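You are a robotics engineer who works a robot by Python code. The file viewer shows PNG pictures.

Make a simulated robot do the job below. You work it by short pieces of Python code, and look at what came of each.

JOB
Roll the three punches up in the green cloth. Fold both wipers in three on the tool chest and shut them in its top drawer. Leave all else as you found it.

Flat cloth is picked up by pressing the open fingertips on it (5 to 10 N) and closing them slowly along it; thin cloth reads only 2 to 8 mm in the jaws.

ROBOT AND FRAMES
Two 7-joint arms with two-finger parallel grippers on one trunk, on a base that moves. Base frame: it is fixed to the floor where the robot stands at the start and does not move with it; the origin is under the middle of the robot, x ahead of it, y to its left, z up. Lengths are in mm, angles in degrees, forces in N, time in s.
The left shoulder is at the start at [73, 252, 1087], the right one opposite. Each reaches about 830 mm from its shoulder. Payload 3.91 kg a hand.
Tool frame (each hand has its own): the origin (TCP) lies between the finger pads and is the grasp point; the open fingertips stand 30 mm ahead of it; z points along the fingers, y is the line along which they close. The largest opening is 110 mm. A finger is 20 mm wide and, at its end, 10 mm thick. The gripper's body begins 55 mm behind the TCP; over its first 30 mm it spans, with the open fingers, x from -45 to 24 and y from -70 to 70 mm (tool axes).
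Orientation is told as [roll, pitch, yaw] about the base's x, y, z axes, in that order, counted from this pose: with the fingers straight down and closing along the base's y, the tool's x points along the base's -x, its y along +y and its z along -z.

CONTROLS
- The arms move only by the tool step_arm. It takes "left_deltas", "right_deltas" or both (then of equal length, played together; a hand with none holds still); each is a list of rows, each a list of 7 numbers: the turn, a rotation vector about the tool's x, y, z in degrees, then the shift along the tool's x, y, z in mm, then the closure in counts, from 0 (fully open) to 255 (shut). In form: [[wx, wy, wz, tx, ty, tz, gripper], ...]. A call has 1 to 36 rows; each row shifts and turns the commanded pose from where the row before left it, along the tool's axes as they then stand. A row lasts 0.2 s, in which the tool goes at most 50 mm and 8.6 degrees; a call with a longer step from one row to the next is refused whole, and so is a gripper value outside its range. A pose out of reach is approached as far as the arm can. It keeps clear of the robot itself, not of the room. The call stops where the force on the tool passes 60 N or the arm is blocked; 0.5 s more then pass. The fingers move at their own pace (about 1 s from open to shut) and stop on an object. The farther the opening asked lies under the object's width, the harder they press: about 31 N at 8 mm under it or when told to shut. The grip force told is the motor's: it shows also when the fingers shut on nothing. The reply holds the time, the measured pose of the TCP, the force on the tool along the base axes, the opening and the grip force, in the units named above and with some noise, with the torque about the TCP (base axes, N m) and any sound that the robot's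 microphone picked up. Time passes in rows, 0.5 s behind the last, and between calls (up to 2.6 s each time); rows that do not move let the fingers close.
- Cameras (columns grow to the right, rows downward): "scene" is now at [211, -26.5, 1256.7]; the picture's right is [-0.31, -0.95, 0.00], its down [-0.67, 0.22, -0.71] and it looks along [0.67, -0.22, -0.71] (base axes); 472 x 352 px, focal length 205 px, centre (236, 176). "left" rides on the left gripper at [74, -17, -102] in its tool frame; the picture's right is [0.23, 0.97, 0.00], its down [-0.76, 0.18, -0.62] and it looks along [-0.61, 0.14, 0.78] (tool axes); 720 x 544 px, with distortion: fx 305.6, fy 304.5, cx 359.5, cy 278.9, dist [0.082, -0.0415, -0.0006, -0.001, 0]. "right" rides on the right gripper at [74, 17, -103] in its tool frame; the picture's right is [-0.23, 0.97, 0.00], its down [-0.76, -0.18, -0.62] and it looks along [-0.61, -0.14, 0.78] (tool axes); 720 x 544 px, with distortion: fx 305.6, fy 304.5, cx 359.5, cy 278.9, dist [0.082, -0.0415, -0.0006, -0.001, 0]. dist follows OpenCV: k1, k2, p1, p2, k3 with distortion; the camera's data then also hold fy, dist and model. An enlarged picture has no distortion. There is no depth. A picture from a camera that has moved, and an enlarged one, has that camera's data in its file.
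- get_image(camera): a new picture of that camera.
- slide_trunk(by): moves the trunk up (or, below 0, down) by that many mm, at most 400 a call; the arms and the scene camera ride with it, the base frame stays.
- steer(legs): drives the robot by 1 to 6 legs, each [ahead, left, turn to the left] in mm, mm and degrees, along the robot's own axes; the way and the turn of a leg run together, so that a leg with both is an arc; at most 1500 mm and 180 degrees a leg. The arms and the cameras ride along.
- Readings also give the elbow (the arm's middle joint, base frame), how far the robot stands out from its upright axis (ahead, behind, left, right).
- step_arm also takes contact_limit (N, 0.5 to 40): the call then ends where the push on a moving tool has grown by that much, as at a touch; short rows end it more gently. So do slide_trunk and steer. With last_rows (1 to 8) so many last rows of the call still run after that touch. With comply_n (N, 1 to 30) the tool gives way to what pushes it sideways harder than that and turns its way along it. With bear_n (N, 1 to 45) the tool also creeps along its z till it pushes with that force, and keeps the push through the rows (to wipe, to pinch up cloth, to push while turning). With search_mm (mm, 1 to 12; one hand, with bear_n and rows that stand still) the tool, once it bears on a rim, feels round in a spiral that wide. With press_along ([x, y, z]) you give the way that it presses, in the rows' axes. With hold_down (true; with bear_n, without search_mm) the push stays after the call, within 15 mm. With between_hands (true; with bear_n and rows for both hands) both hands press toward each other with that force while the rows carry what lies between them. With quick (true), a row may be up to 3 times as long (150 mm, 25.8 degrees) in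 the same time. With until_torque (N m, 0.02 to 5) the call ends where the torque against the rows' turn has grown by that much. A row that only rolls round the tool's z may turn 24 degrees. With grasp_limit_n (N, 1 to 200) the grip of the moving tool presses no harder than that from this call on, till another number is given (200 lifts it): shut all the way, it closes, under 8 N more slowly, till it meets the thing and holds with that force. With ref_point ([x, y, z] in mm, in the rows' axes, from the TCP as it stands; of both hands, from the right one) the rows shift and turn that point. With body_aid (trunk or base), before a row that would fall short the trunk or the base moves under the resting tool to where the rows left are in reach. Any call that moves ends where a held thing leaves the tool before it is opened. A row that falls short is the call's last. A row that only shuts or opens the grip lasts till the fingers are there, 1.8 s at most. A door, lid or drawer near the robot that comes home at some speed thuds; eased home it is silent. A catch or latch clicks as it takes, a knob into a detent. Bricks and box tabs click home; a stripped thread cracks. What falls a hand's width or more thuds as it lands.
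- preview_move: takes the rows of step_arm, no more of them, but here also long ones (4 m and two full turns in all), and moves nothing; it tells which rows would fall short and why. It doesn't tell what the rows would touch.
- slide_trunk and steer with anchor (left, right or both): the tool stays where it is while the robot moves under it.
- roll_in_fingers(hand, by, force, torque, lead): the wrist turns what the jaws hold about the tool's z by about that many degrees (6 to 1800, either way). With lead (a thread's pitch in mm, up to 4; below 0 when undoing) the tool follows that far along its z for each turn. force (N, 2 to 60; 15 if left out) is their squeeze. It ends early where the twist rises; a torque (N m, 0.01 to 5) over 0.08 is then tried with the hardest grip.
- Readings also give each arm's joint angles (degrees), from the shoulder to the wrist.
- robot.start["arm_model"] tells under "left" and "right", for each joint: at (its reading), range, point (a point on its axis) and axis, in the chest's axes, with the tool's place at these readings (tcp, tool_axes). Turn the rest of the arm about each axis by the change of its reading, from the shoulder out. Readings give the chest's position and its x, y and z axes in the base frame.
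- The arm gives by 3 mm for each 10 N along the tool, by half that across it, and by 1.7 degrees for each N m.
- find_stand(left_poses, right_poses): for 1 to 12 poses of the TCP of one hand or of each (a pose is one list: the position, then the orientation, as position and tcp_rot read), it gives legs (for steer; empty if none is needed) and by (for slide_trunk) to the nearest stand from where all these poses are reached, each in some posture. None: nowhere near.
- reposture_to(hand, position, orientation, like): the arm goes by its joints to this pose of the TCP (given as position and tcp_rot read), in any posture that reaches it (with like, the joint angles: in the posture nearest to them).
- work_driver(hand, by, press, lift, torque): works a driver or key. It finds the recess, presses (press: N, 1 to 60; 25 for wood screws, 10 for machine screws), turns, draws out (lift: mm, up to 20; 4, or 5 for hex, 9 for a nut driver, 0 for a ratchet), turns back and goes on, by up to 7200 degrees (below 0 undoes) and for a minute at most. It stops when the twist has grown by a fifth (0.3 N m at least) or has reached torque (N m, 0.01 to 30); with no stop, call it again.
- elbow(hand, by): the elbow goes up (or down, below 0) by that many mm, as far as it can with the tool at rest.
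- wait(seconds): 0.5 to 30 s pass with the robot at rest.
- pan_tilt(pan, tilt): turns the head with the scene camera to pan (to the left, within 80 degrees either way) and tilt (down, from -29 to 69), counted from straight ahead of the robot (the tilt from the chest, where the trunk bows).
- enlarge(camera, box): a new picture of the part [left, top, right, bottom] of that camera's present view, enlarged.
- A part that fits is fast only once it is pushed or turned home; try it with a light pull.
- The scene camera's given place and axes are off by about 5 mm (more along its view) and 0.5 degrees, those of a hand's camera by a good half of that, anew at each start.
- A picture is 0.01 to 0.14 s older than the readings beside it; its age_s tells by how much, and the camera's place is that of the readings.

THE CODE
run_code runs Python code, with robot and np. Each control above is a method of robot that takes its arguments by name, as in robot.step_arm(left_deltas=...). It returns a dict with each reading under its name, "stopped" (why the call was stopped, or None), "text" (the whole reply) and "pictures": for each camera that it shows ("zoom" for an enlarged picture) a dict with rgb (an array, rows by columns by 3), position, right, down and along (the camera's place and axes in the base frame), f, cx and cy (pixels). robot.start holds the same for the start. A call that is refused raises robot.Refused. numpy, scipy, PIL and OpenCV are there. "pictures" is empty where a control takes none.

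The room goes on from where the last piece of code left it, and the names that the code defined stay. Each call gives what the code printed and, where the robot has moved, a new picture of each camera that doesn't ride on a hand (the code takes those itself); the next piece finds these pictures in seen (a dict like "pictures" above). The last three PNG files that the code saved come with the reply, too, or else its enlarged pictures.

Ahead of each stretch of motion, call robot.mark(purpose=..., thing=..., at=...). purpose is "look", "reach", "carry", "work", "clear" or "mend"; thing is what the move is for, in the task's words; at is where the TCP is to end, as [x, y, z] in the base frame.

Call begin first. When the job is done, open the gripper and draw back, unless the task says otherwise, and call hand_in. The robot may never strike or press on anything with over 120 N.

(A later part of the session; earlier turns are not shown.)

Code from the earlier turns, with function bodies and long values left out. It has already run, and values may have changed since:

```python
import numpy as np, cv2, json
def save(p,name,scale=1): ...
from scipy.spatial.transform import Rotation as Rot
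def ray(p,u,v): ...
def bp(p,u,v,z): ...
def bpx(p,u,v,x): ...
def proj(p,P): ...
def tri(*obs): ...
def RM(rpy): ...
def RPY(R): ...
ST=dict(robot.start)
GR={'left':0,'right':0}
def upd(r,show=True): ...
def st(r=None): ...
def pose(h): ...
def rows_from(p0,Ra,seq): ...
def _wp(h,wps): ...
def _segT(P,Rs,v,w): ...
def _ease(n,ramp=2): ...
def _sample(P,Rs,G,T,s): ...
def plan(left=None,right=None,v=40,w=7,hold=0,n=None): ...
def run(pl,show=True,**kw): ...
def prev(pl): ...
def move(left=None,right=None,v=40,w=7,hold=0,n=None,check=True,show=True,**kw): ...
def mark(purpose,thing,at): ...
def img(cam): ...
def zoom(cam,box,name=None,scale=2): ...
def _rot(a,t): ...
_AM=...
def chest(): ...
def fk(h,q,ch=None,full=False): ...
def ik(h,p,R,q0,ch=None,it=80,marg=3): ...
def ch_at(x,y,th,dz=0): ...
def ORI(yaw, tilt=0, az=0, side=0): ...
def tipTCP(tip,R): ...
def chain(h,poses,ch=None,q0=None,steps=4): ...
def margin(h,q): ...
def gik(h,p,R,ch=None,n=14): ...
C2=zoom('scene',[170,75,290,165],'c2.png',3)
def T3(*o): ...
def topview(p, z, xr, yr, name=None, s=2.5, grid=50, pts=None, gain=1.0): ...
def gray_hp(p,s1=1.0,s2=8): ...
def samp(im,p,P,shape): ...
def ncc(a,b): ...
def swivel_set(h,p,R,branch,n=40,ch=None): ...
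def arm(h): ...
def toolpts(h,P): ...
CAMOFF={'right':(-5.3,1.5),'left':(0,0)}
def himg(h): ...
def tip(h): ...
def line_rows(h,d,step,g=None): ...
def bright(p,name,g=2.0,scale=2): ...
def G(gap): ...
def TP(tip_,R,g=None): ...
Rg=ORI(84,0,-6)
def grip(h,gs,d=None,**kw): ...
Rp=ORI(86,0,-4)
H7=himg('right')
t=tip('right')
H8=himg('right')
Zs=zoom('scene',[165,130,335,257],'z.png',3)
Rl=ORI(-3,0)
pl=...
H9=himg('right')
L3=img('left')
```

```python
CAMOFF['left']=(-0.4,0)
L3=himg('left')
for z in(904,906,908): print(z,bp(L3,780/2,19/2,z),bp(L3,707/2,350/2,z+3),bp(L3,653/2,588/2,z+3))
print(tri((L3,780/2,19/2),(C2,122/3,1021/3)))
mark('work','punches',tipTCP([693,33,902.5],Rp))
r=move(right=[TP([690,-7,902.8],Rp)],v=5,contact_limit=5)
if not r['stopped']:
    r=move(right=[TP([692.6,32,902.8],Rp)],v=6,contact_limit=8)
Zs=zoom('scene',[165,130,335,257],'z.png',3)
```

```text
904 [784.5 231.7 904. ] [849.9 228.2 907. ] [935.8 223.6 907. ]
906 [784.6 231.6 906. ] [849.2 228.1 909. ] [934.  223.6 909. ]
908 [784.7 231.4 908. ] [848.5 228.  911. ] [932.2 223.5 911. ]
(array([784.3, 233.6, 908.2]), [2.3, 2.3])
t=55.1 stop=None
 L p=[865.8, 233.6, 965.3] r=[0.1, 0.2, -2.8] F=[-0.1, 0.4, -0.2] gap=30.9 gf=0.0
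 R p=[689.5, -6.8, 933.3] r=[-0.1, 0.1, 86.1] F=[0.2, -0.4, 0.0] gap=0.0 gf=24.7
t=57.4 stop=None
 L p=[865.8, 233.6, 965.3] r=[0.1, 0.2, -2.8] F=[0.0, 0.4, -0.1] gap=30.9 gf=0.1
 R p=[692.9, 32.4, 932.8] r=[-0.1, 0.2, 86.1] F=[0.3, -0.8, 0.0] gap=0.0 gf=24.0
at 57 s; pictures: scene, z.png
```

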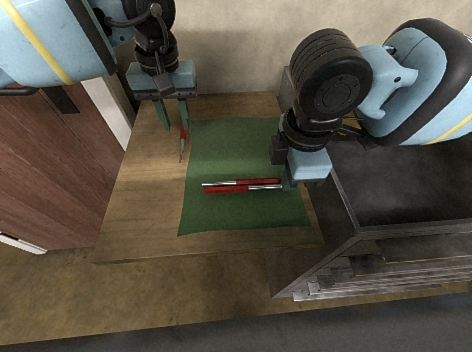

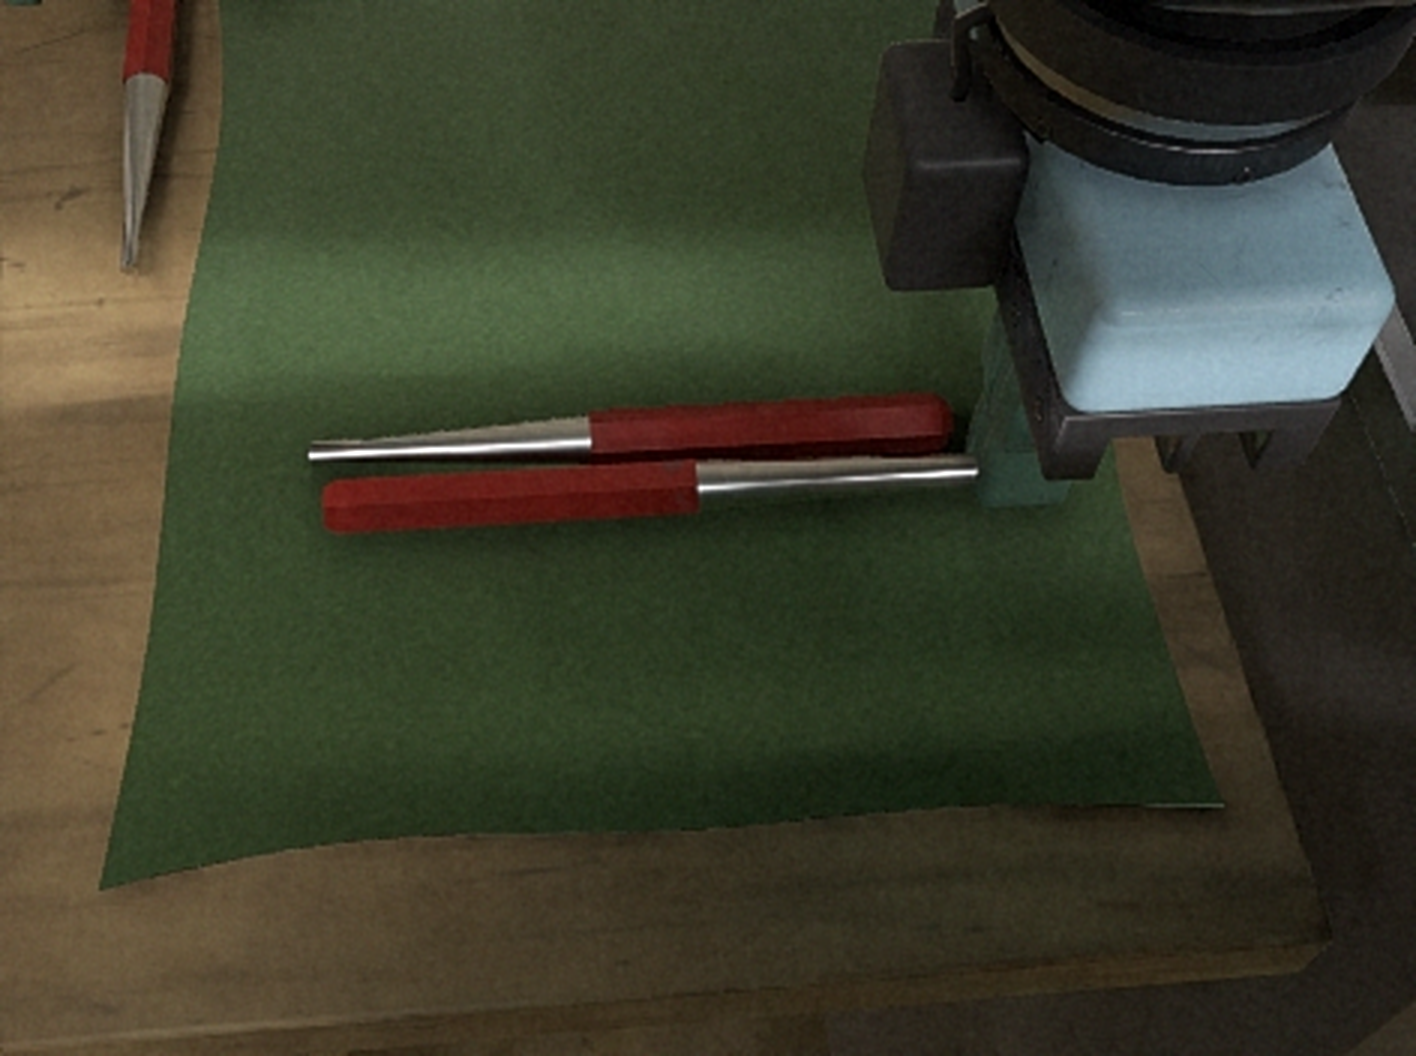

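```python
mark('reach','punches',tipTCP([872,226.7,900],Rl))
r=move(right=[TP([692,26,912],Rp),TP([680,15,975],Rp,200),TP([650,-50,1010],Rp,G(44))],left=[TP([869,230,930],Rl),TP([872,227,918],Rl),TP([872,226.7,910],Rl)],v=25)
r=run({'left_deltas':line_rows('left',[0,0,-16],1.4)},contact_limit=2.5);print(tip('left'))
L4=himg('left');bright(L4,'l.png',1.3)
for yaw in(-94,86):
    Rq=ORI(yaw)
    print(yaw,prev(plan(left=[TP([860,220,940],Rl),TP([760,160,950],ORI((yaw-3)/2)),TP([704,130,915],Rq),TP([625,200,930],Rq),TP([625,200,900],Rq),TP([690,200,960],Rq),TP([730,200,910],Rq)]))[:300])
```

```text
t=59.9 stop=None
 L p=[872.2, 226.8, 940.1] r=[0.0, -0.3, -3.3] F=[0.0, 0.4, -0.1] gap=30.9 gf=0.1
 R p=[649.8, -50.2, 1039.6] r=[0.1, -0.1, 85.7] F=[0.2, -0.3, 0.3] gap=44.7 gf=0.0
t=61.6 stop=stopped in row 6 (left hand): the force on the tool changed by as much as was asked; the commanded pose now lies on the row's line, as far along as the tool got
 L p=[872.1, 226.6, 935.8] r=[0.0, -0.3, -3.3] F=[0.1, 0.3, 0.5] gap=30.9 gf=0.1
 R p=[649.7, -50.1, 1039.6] r=[0.1, -0.2, 85.7] F=[0.1, -0.3, 0.2] gap=44.7 gf=0.1
[872.3 226.6 905.8]
-94 left hand would fall short: row 16, 17, 24, 25, 26 (row 16: joint 7 at its end (1 is at the shoulder); short by 4.0 mm and 4.0 degrees; another posture of the arm reaches the last pose; with body_aid the robot looks for a place from which the rows are in reach)
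86 every row is in reach
at 62 s; pictures: scene, l.png
```

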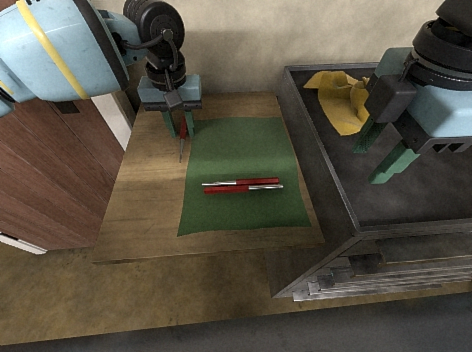

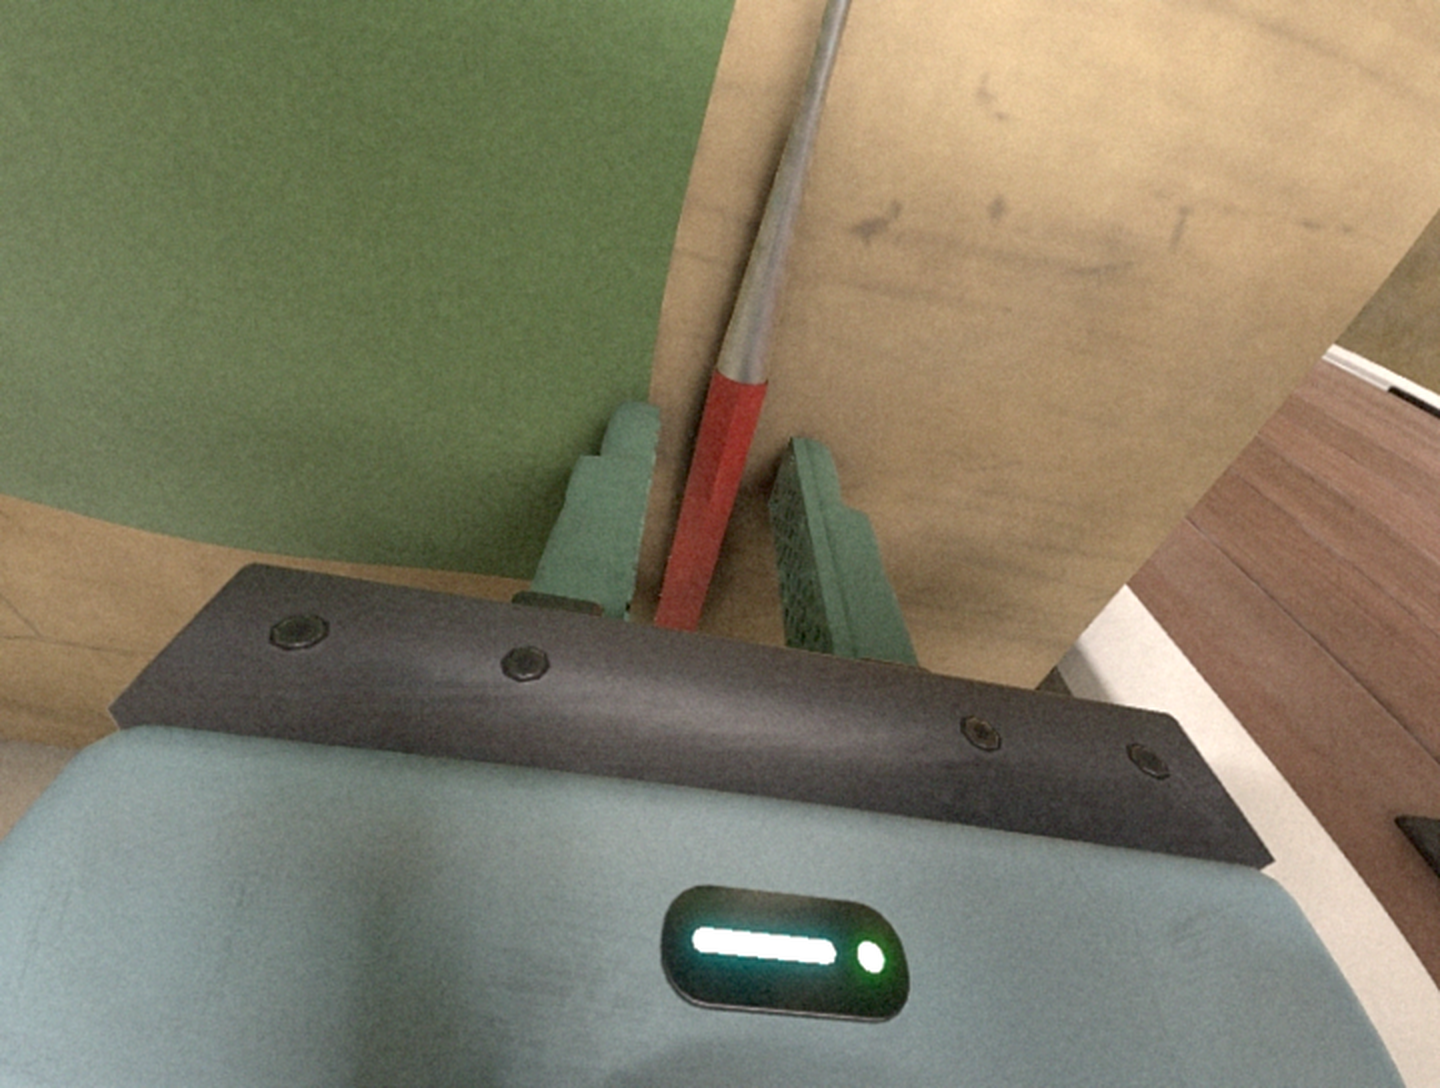

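```python
rows=line_rows('left',[0,0.6,1.3],2)+[[0,0,0,0,0,0,250]]
r=run({'left_deltas':rows})
for yaw in(-94,-92,-90):
    Rq=ORI(yaw)
    print(yaw,prev(plan(left=[TP([868,224,935],Rl),TP([770,160,955],ORI((yaw-3)/2)),TP([704,101,935],Rq),TP([704,101,917],Rq)]))[:200])
```

```text
t=62.2 stop=None
 L p=[872.0, 226.6, 936.5] r=[0.0, -0.3, -3.3] F=[-0.1, 0.2, -0.2] gap=13.0 gf=31.1
 R p=[649.8, -50.1, 1039.6] r=[0.1, -0.2, 85.7] F=[0.1, -0.2, 0.3] gap=44.7 gf=0.1
-94 left hand would fall short: row 15, 16 (row 15: joint 7 at its end (1 is at the shoulder); short by 4.0 mm and 3.0 degrees; another posture of the arm reaches the last pose; with body_aid the robot lo
-92 left hand would fall short: row 15 (row 15: joint 7 at its end (1 is at the shoulder); short by 7.0 mm and 4.0 degrees; another posture of the arm reaches the last pose; with body_aid the robot looks 
-90 left hand would fall short: row 15 (row 15: joint 7 at its end (1 is at the shoulder); short by 4.0 mm and 2.0 degrees; another posture of the arm reaches the last pose; with body_aid the robot looks
at 62 s; pictures: scene
```

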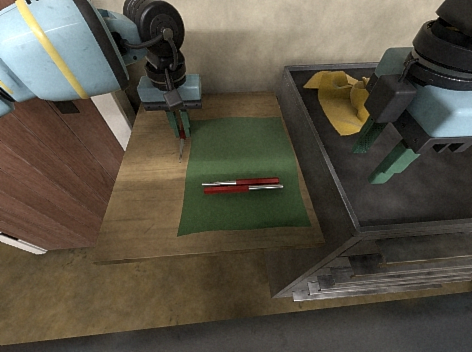

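```python
Rq=ORI(-92)
pl=plan(left=[TP([868,224,932],Rl),TP([770,160,955],ORI(-55)),TP([712,106,946],ORI(-85)),TP([705,102,936],ORI(-90)),TP([705,101,930],Rq)],v=30,w=6,hold=1)
t=prev(pl);print(t)
if 'every row' in t or True:
    mark('carry','punches',tipTCP([705,101,919],Rq))
    r=run(pl);arm('left')
    L5=himg('left');bright(L5,'l.png',1.3);topview(L5,914,(650,760),(20,220),'t.png',s=6,grid=10,gain=1.4);
```

```text
left hand would fall short: row 17, 18 (row 17: joint 7 at its end (1 is at the shoulder); short by 9.0 mm and 4.0 degrees; another posture of the arm reaches the last pose; with body_aid the robot looks for a place from which the rows are in reach)
t=66.1 stop=None
 L p=[710.1, 105.5, 975.0] r=[-0.2, -0.3, -86.4] F=[-0.3, 0.5, -1.3] gap=13.0 gf=31.1
 R p=[649.8, -50.0, 1039.8] r=[0.1, -0.2, 85.7] F=[0.3, -0.4, 0.0] gap=44.7 gf=0.0
left [119.8, 5.3, -75.8, 96.8, -89.0, 103.9, -172.5] elbow [701.0, 405.0, 1089.0] wrist [ 710.2  106.1 1164.8] chest [338.9, 166.7, 1097.3]
at 66 s; pictures: scene, l.png, t.png
```

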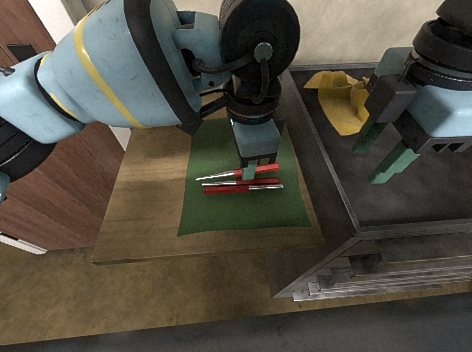

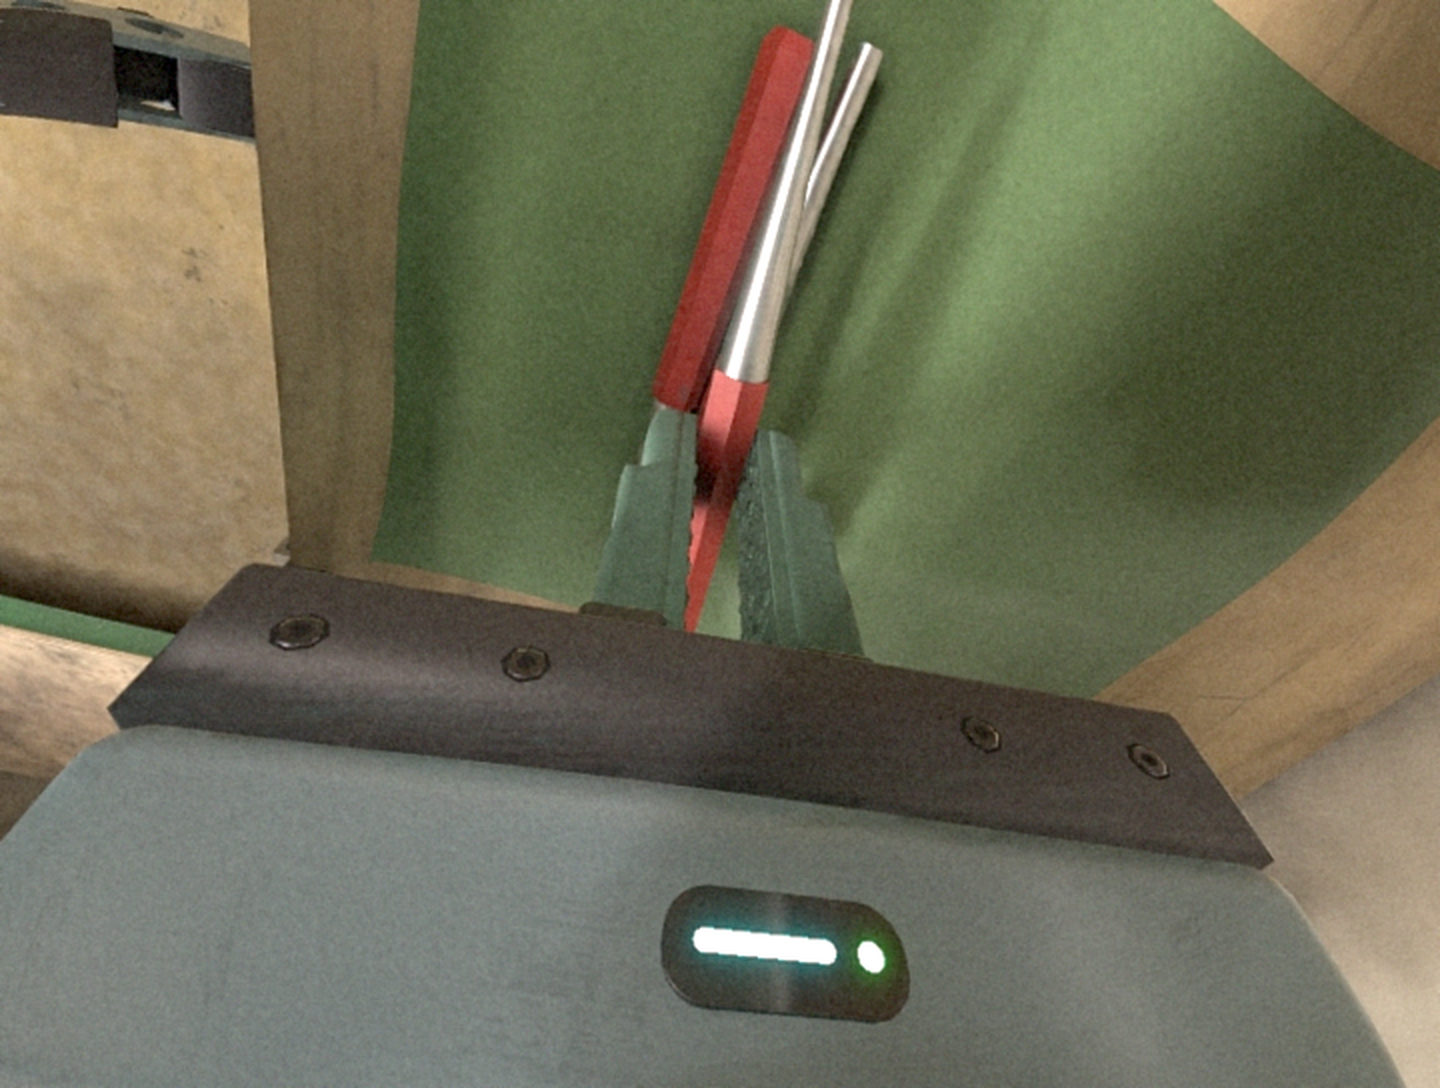

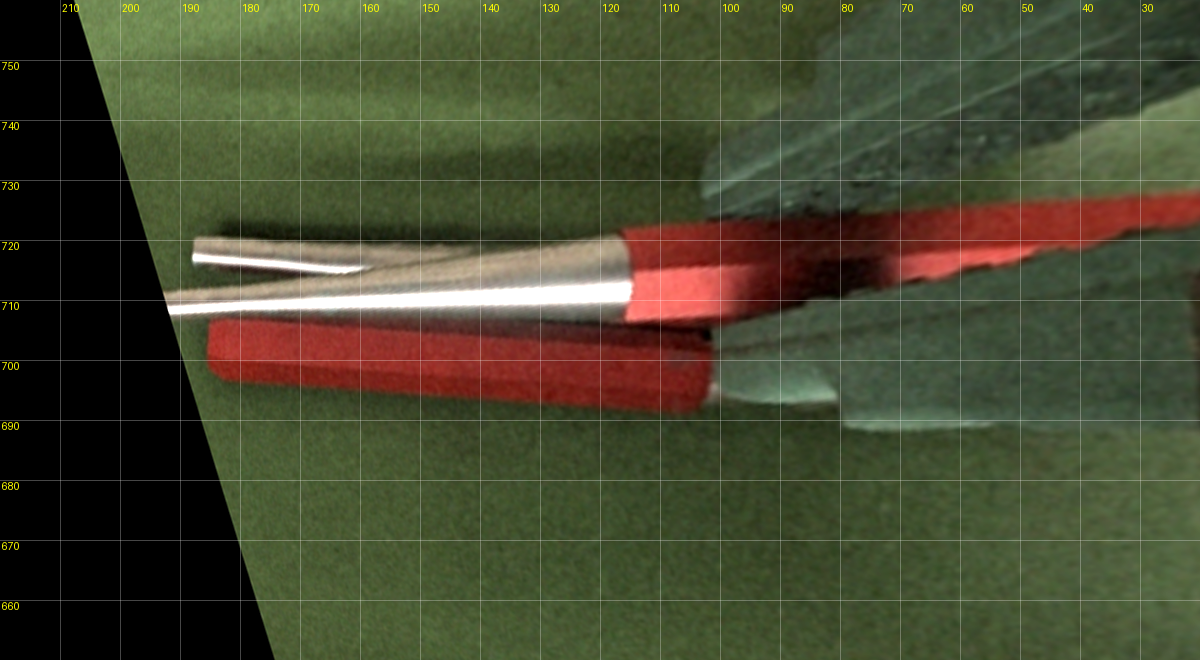

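```python
_sv=_AM['left']['rng'].copy();_AM['left']['rng'][6]=[-250,250]
def swivel_scan(h,p,R,q0,dzs):
    out=[]
    q,e=ik(h,p,R,q0,it=9)
    for dz in dzs:
        qq=q.copy()
        for k in range(60):
            pp,RR,pts,axs=fk(h,qq,full=True)
            e=np.r_[p-pp,200*Rot.from_matrix(R@RR.T).as_rotvec(),dz-pts[3][2]]
            J=np.vstack([np.cross(axs,pp-pts).T,200*axs.T,np.r_[np.cross(axs[:3],pts[3]-pts[:3])[:,2],0,0,0,0]])
            qq+=np.degrees(np.linalg.lstsq(J,e,rcond=None)[0])*0.5
        out.append((dz,qq.round().astype(int).tolist(),pts[3].round().tolist()))
    return out
Rq=ORI(-94)
for tipp in([703,101,919],[625,190,906],[730,190,915]):
  print(tipp)
  for o in swivel_scan('left',tipTCP(tipp,Rq),Rq,ST['left_joint angles'],[980,1010,1040,1070,1100,1140,1180]):print(' ',o)
_AM['left']['rng']=_sv
```

```text
[703, 101, 919]
  (980, [99, -2, -59, 98, -110, 123, -183], [679.0, 364.0, 980.0])
  (1010, [105, 1, -65, 98, -103, 116, -181], [690.0, 381.0, 1010.0])
  (1040, [111, 3, -71, 98, -98, 110, -179], [697.0, 393.0, 1040.0])
  (1070, [117, 5, -77, 98, -92, 103, -179], [700.0, 402.0, 1070.0])
  (1100, [122, 6, -83, 98, -87, 97, -179], [701.0, 407.0, 1100.0])
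  (1140, [130, 6, -91, 98, -81, 89, -180], [697.0, 410.0, 1140.0])
  (1180, [138, 6, -99, 98, -74, 81, -181], [688.0, 407.0, 1180.0])
[625, 190, 906]
  (980, [99, 14, -63, 126, -96, 119, -166], [681.0, 456.0, 980.0])
  (1010, [105, 16, -68, 126, -93, 112, -165], [688.0, 469.0, 1010.0])
  (1040, [111, 18, -74, 126, -90, 106, -165], [692.0, 479.0, 1040.0])
  (1070, [117, 19, -79, 126, -87, 100, -165], [694.0, 486.0, 1070.0])
  (1100, [122, 20, -84, 126, -85, 94, -166], [693.0, 490.0, 1100.0])
  (1140, [130, 20, -91, 126, -81, 87, -167], [688.0, 492.0, 1140.0])
  (1180, [138, 20, -98, 126, -78, 79, -168], [680.0, 489.0, 1180.0])
[730, 190, 915]
  (980, [99, 13, -57, 107, -105, 122, -188], [682.0, 453.0, 980.0])
  (1010, [105, 16, -64, 107, -100, 115, -187], [688.0, 469.0, 1010.0])
  (1040, [111, 18, -70, 107, -95, 108, -186], [692.0, 481.0, 1040.0])
  (1070, [116, 20, -77, 107, -91, 102, -185], [693.0, 489.0, 1070.0])
  (1100, [122, 21, -84, 107, -86, 96, -186], [692.0, 494.0, 1100.0])
  (1140, [130, 21, -93, 107, -81, 88, -186], [687.0, 496.0, 1140.0])
  (1180, [138, 20, -102, 107, -75, 80, -188], [679.0, 491.0, 1180.0])
at 66 s; pictures: none, as the robot has not moved
```

```python
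Rq=ORI(-94,13,-4)
pl=plan(left=[TP([707,102,937],ORI(-90,10,-4)),TP([705.5,100.5,929],Rq)],v=12,w=4)
t=prev(pl);print(t)
if 'every row' in t:
    r=run(pl);arm('left')
    L5=himg('left');bright(L5,'l.png',1.3);topview(L5,914,(650,760),(20,220),'t.png',s=6,grid=10,gain=1.4);
    Zs=zoom('scene',[185,150,305,240],'z.png',3)
```

```text
every row is in reach
t=67.5 stop=None
 L p=[698.4, 100.3, 957.4] r=[13.1, 0.3, -94.2] F=[0.4, 1.1, -1.9] gap=13.0 gf=30.9
 R p=[649.8, -50.2, 1039.7] r=[0.1, -0.2, 85.7] F=[0.5, -0.4, 0.0] gap=44.7 gf=0.1
left [126.7, 5.9, -85.8, 106.7, -95.8, 95.2, -171.4] elbow [698.9, 408.1, 1124.0] wrist [ 655.5  102.8 1142.5] chest [339.0, 166.5, 1096.6]
at 68 s; pictures: scene, l.png, t.png, z.png
```

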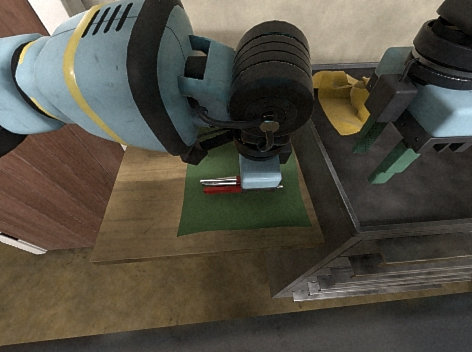

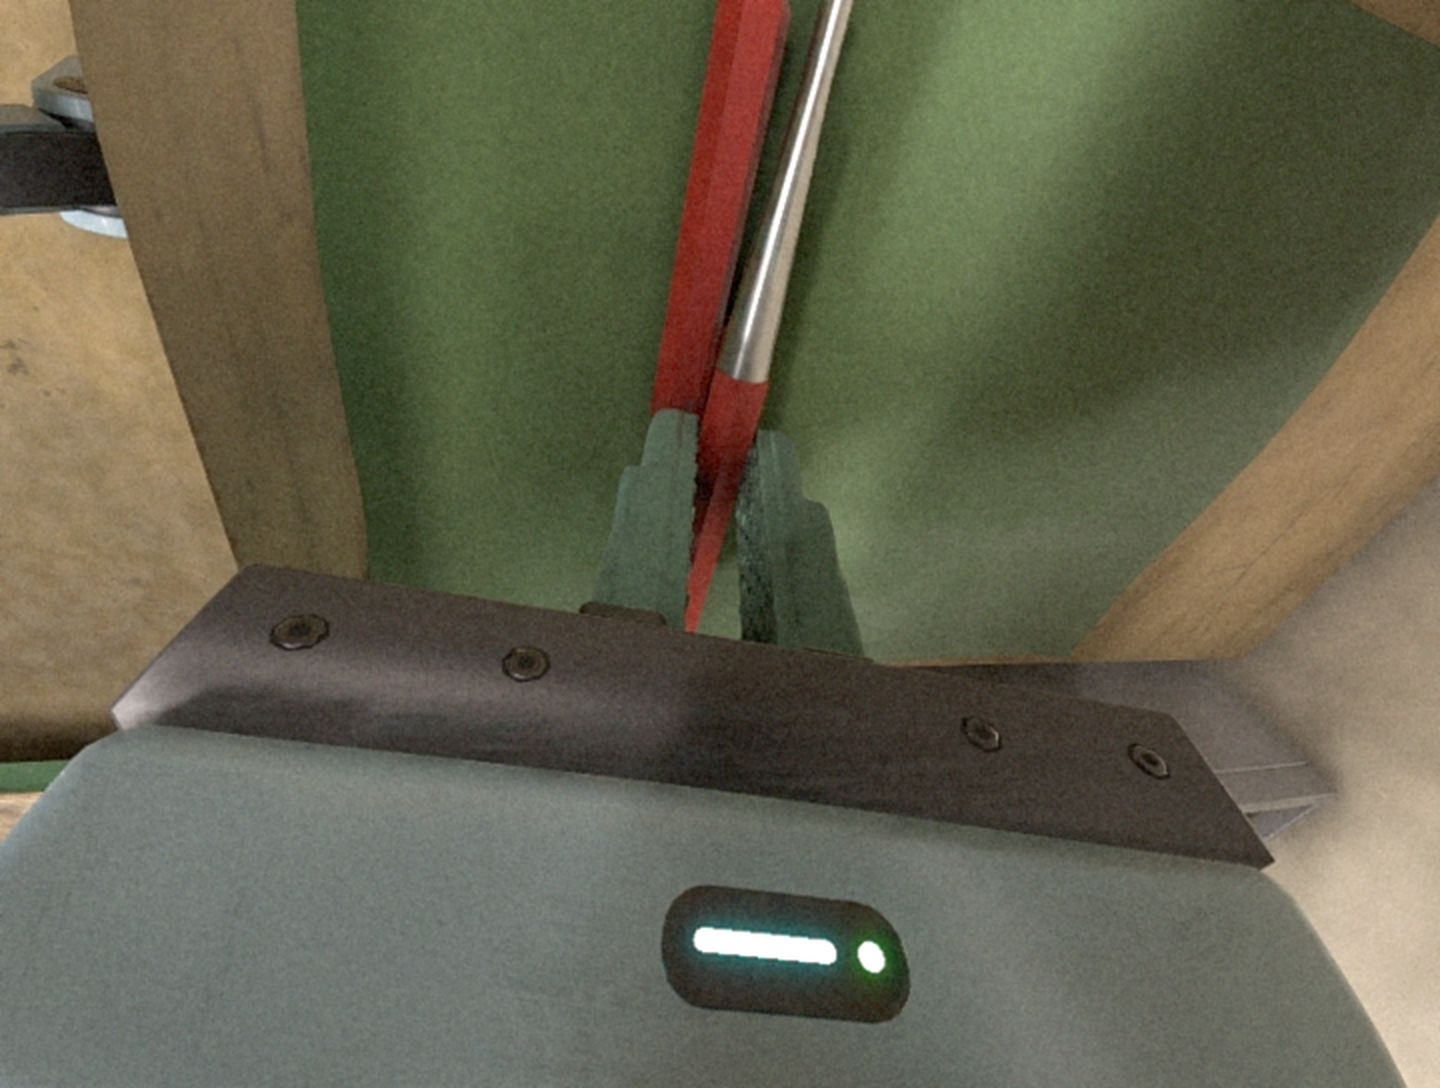

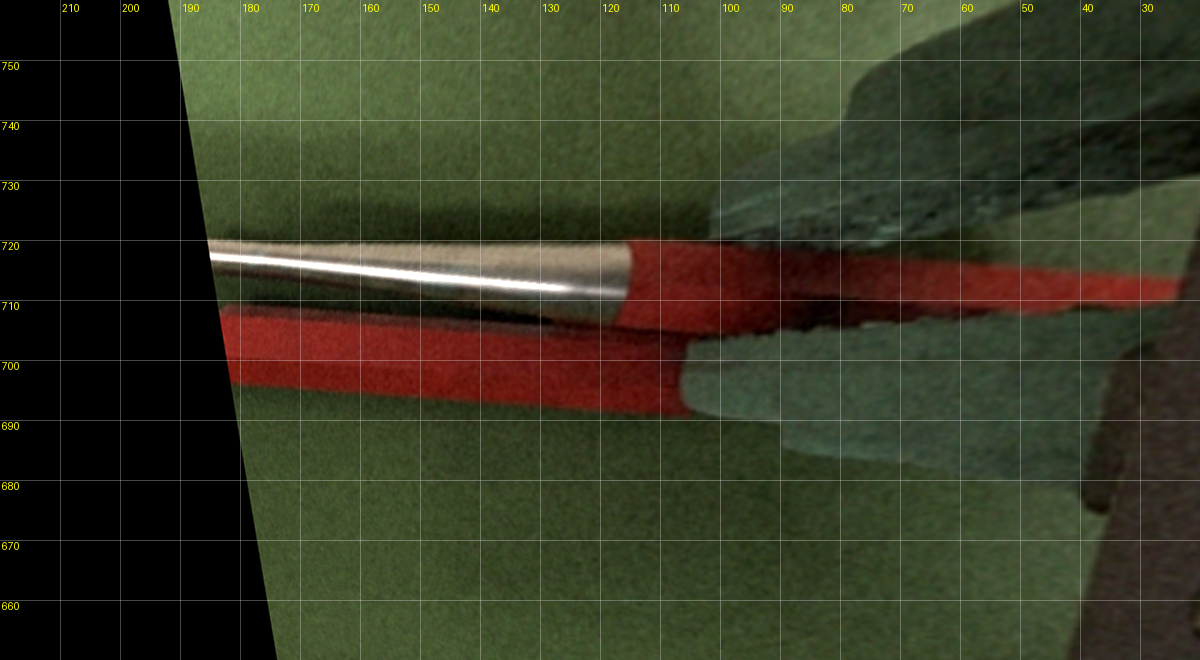

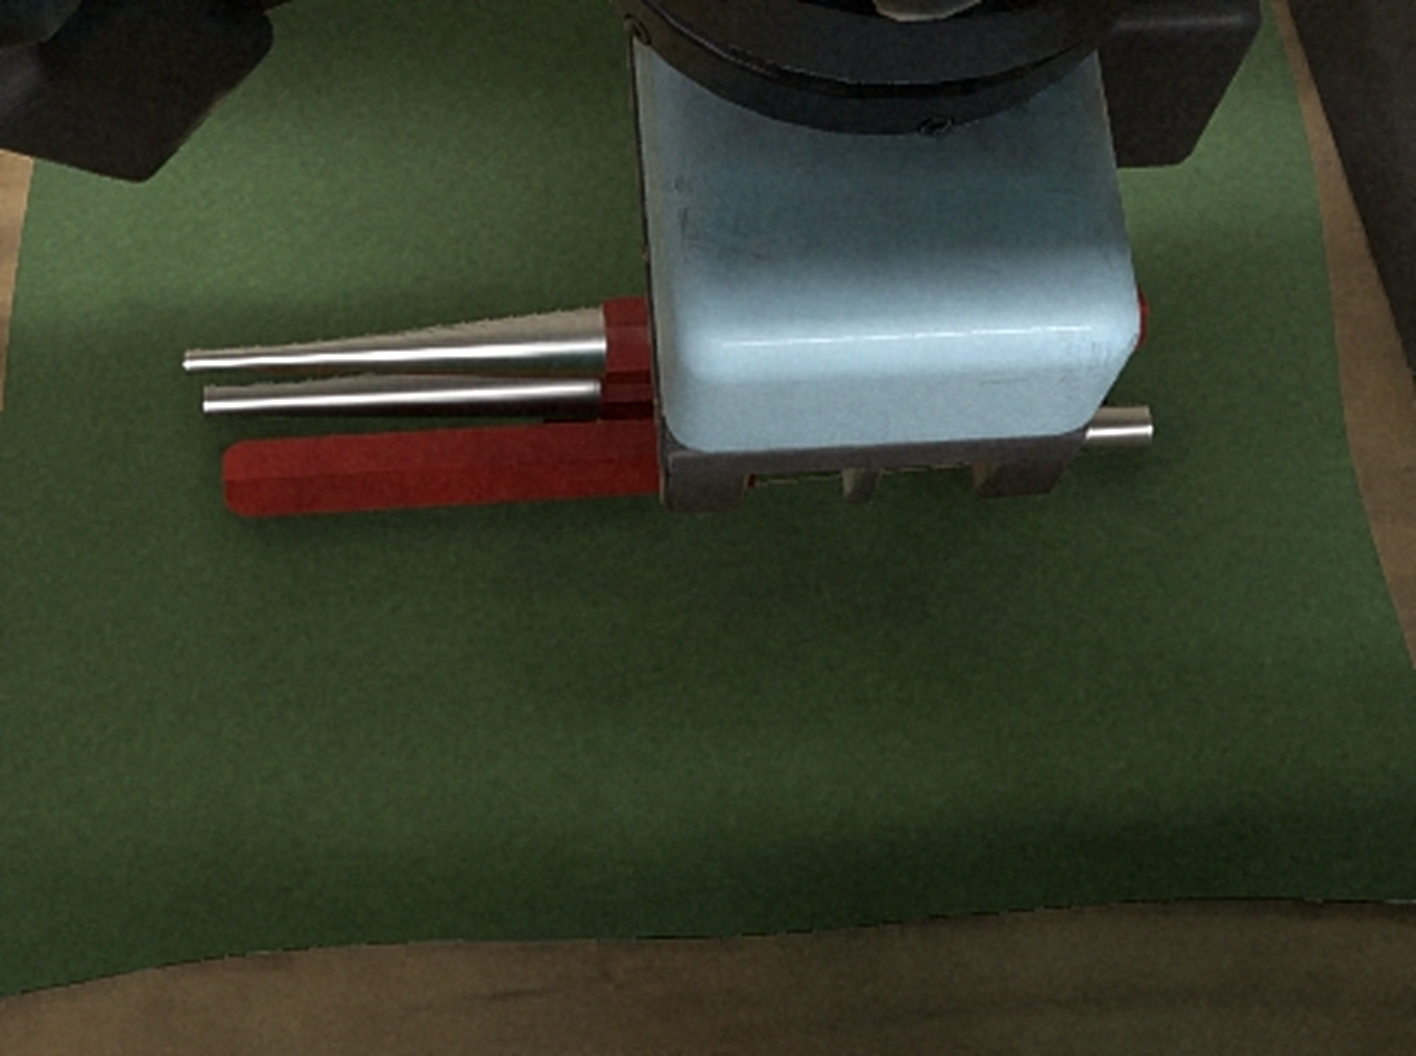

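```python
r=run({'left_deltas':line_rows('left',[0,0,-14],1.3)},contact_limit=2.2);print(tip('left'))
t=tip('left')
mark('clear','punches',tipTCP(t+[0,0,25],Rq))
rows=[[0,0,0,*map(float,pose('left')[1].T@np.array([0,0,0.7])),G(20)]]*3
r=run({'left_deltas':rows},show=False)
r=move(left=[TP(t+[-5,0,25],Rq)],v=10)
L6=himg('left');bright(L6,'l.png',1.3)
Zs=zoom('scene',[185,150,305,240],'z.png',3)
```

```text
t=69.9 stop=stopped in row 10 (left hand): the force on the tool changed by as much as was asked; the commanded pose now lies on the row's line, as far along as the tool got
 L p=[698.8, 100.7, 948.0] r=[13.1, 0.2, -94.1] F=[0.1, 0.9, -0.4] gap=13.0 gf=30.6
 R p=[649.7, -50.1, 1039.6] r=[0.1, -0.2, 85.7] F=[0.5, -0.2, 0.0] gap=44.7 gf=0.1
[705.6 100.3 918.8]
t=72.3 stop=None
 L p=[693.6, 101.7, 973.7] r=[13.1, 0.2, -94.1] F=[0.5, 0.5, -0.6] gap=19.0 gf=0.1
 R p=[649.8, -50.2, 1039.6] r=[0.1, -0.2, 85.7] F=[0.4, -0.2, 0.0] gap=44.7 gf=0.1
at 72 s; pictures: scene, l.png, z.png
```

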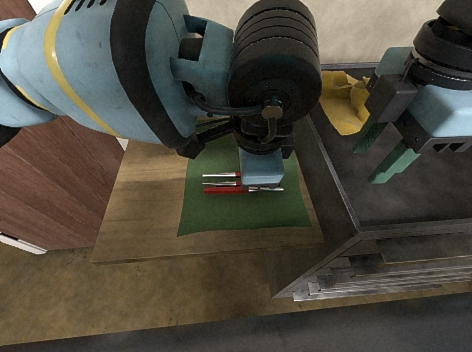

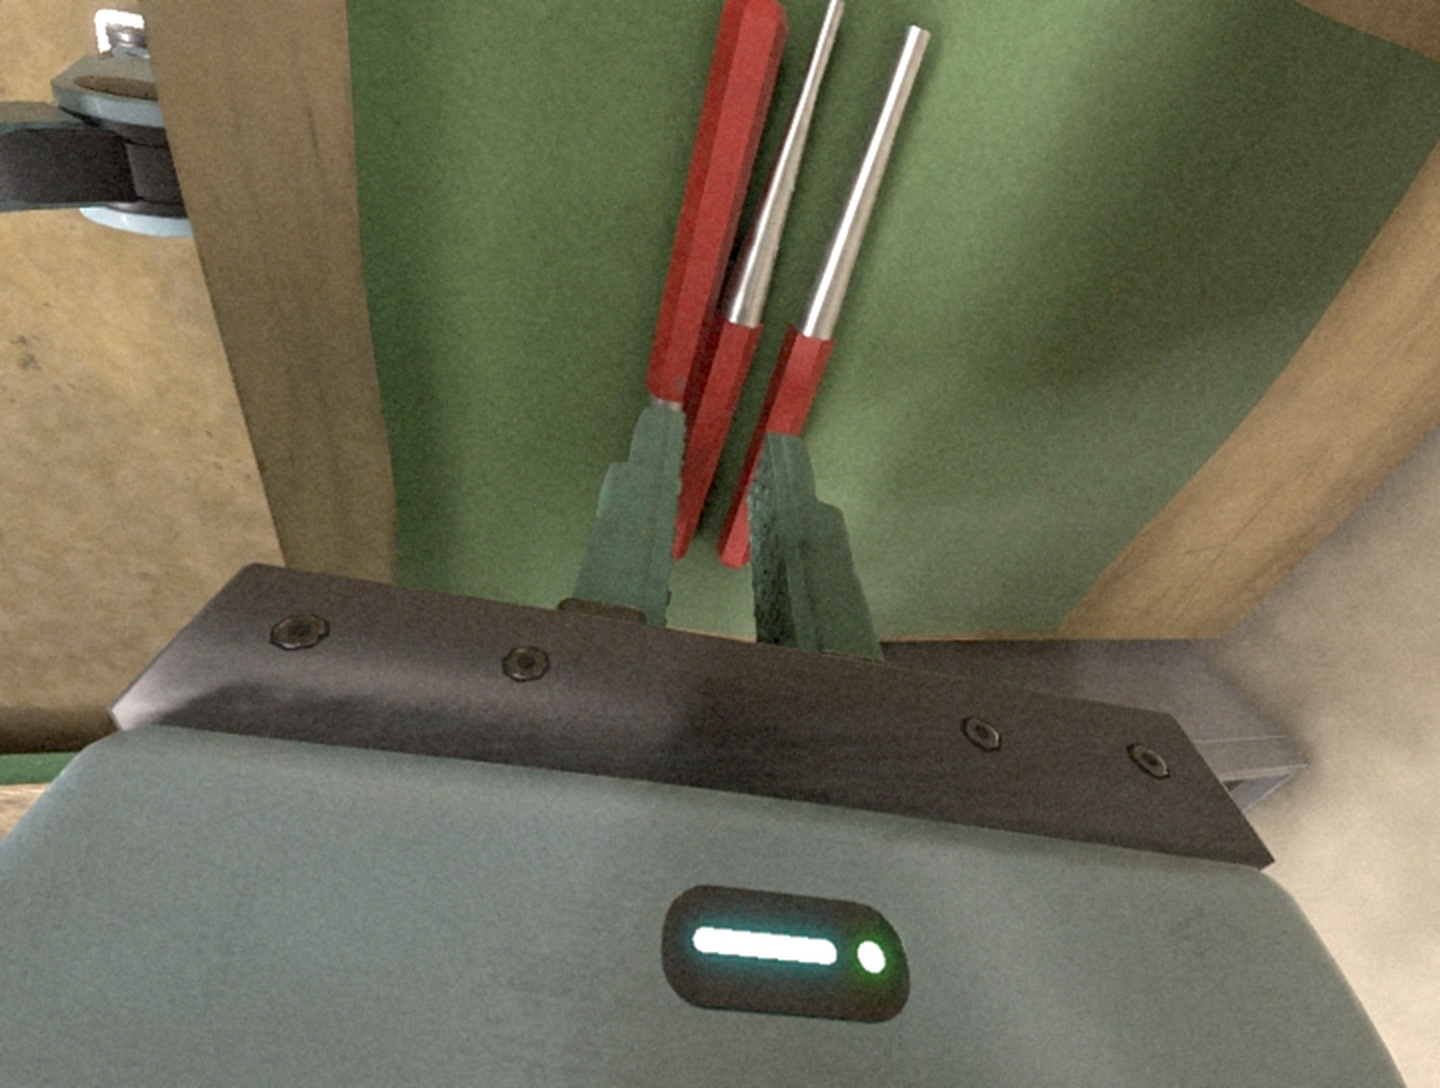

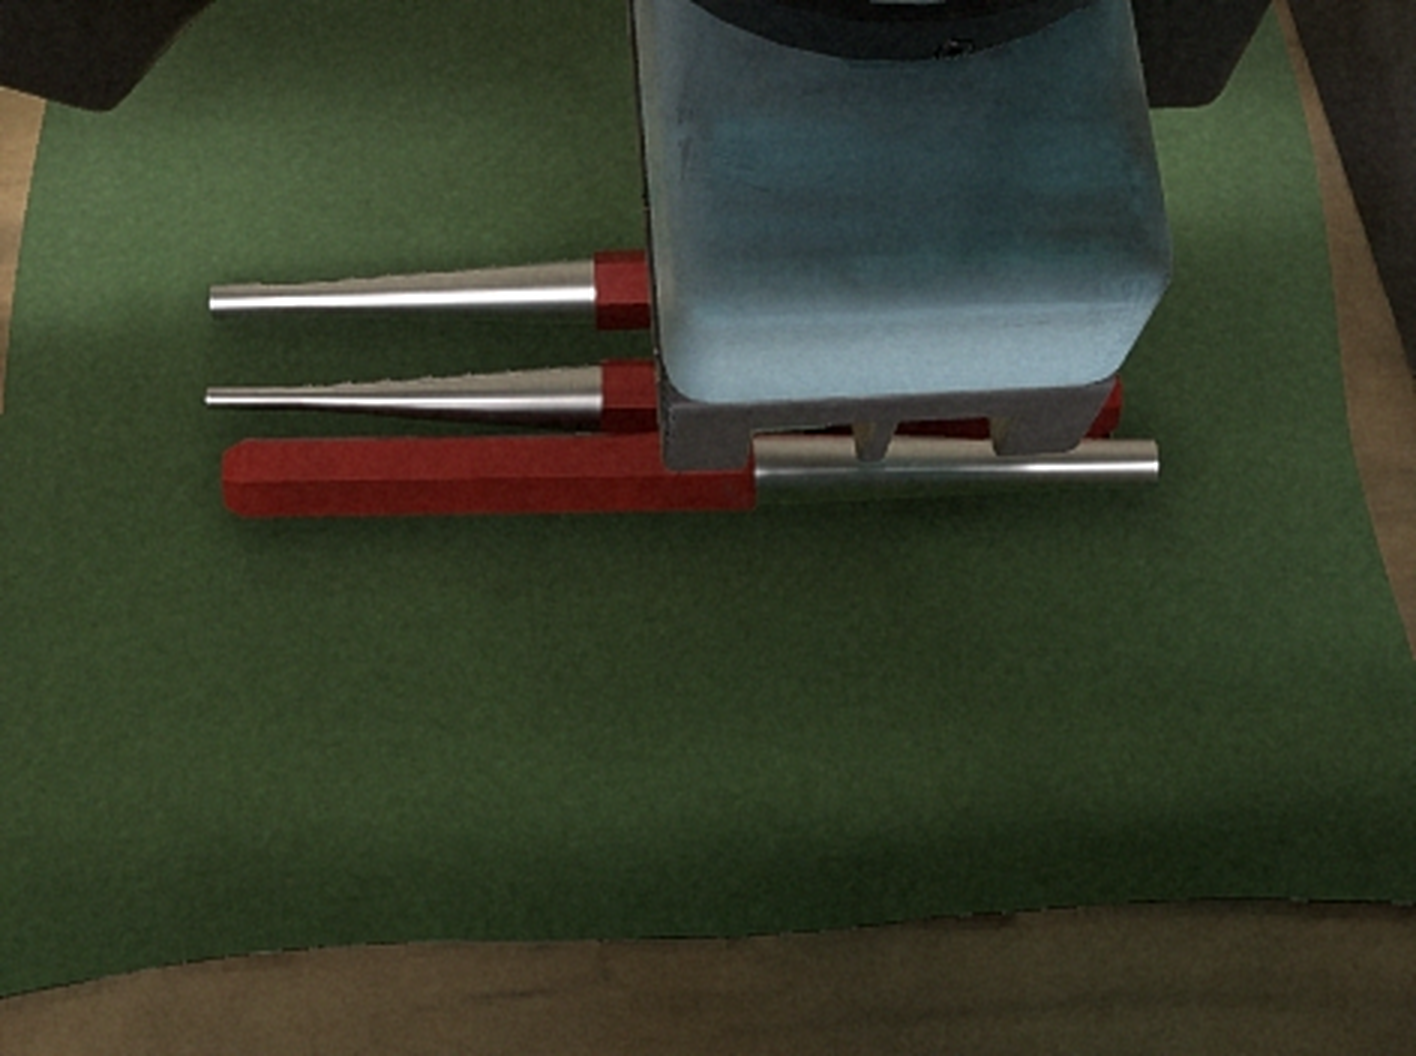

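```python
RL=ORI(-92);RR=ORI(86)
mark('reach','green cloth',tipTCP([650,188,906],RL))
r=move(left=[TP([675,150,955],ORI(-92,6,-4),G(34)),TP([650,188,930],RL,G(34))],right=[TP([645,10,985],RR,G(34)),TP([638,54,925],RR,G(34))],v=25)
arm('left');arm('right')
L7=himg('left');R7=himg('right')
a=topview(L7,906,(590,770),(100,270),s=4,grid=0,gain=1.4);b=topview(R7,900,(590,770),(-20,150),s=4,grid=0,gain=1.8)
topview(L7,906,(590,770),(100,270),'tl.png',s=5,grid=10,gain=1.4);topview(R7,900,(590,770),(-20,150),'tr.png',s=5,grid=10,gain=1.8);
```

```text
t=74.4 stop=None
 L p=[650.4, 187.6, 959.6] r=[0.2, 0.0, -91.7] F=[0.0, 0.1, 0.0] gap=33.0 gf=0.0
 R p=[637.7, 53.8, 955.0] r=[0.2, 0.0, 86.2] F=[0.1, -0.2, 0.2] gap=32.8 gf=0.1
left [122.9, 20.0, -80.3, 120.6, -83.0, 97.9, -167.9] elbow [693.1, 489.9, 1104.0] wrist [ 649.9  187.8 1149.8] chest [339.2, 166.7, 1096.7]
right [125.5, 32.7, -83.1, 129.1, 99.4, -94.8, 8.4] elbow [633.1, -252.9, 1115.0] wrist [ 638.7   54.1 1145.1] chest [339.2, 166.7, 1096.7]
at 74 s; pictures: scene, tl.png, tr.png
```

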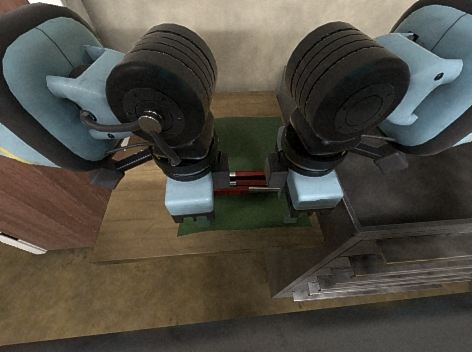

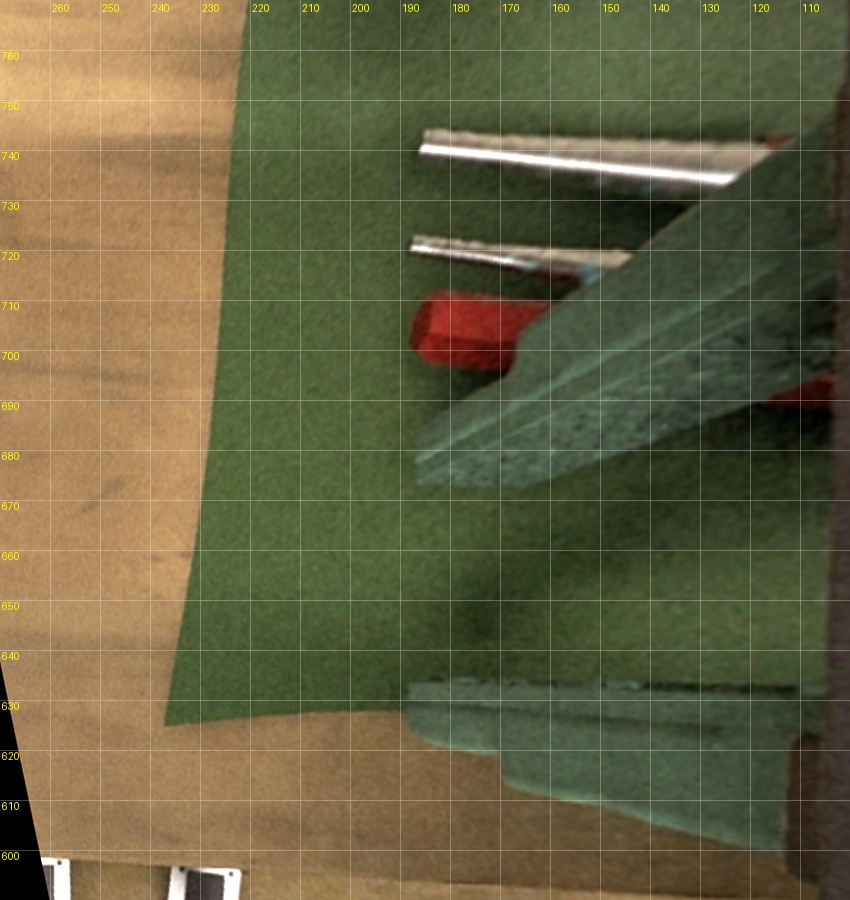

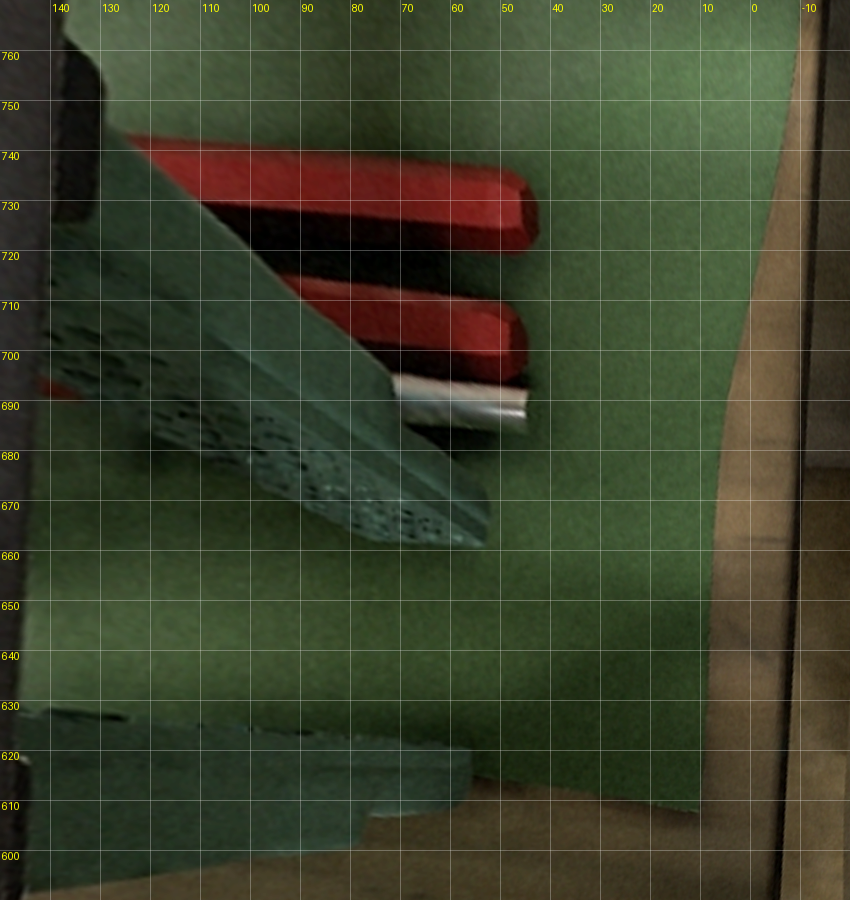

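```python
def pinch(hs,shift=None,gap0=None,bear=7,pre=5,step=3.6):
    # hs: hands; shift: dict hand -> base vector moved during the closing
    out={};n=0
    g0={h:(gap0 or ST[h+'_finger_gap']) for h in hs}
    n=max(1,int(np.ceil((max(g0.values())-10)/step)))
    for h in hs:
        p,R=pose(h);d=R.T@np.array((shift or {}).get(h,[0,0,0]),float)
        rows=[[0,0,0,0,0,0,float(GR[h])]]*pre
        for i in range(n):
            f=(g0[h]-10)/g0[h]/n
            t=d*f+np.array([0.02*(-1)**i,0,0])
            rows=rows+[[0,0,0,*map(float,t),float(G(g0[h]-(g0[h]-10)*(i+1)/n))]]
        t=d*(10/g0[h])/2
        rows=rows+[[0,0,0,*map(float,t),255.]]*2+[[0,0,0,0,0,0,255.]]*2
        out[h+'_deltas']=rows
    r=robot.step_arm(**out,bear_n=bear);upd(r)
    for h in hs: GR[h]=255
    return r
r=move(left=[TP([650.5,188,909],RL)],right=[TP([637,54,903],RR)],v=9,show=False)
mark('work','green cloth',tipTCP([720,182,925],RL))
r=pinch(['left','right'],shift={'left':[15,-0.5,0],'right':[15,-1,0]})
print(r['text'][:600]);print(tip('left'),tip('right'))
L8=himg('left');R8=himg('right');bright(L8,'l.png',1.3);bright(R8,'r.png',1.6)
```

```text
t=79.1 stop=None
 L p=[664.1, 186.8, 934.8] r=[-0.2, -0.3, -92.3] F=[-2.2, -0.4, 7.9] gap=2.1 gf=19.4
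 R p=[651.1, 53.6, 930.0] r=[-0.2, -0.2, 85.7] F=[-1.3, 0.6, 7.1] gap=6.0 gf=21.5
time_s: 79.1
left_position: [664.1, 186.8, 934.8]
left_tcp_rot: [-0.2, -0.3, -92.3]
left_ft_force: [-2.2, -0.4, 7.9]
left_mean force: [-1.97, -0.16, 7.99]
left_torque: [-0.01, 0.03, 0.01]
left_finger_gap: 2.1
left_grasp_force: 19.4
left_joint angles: [120.1, 20.5, -82.4, 118.6, -86.8, 96.4, -171.6]
left_elbow: [693.1, 493.1, 1087.1]
right_position: [651.1, 53.6, 930.0]
right_tcp_rot: [-0.2, -0.2, 85.7]
right_ft_force: [-1.3, 0.6, 7.1]
right_mean force: [-1.32, 0.6, 7.06]
right_torque: [0.04, 0.13, 0.0]
right_finger_gap: 6.0
right_grasp_force: 21.5
right_joint angles: [122.5, 33.0, -85.2, 127.5
[664.  186.6 904.8] [651.2  53.7 900. ]
at 79 s; pictures: scene, l.png, r.png
```

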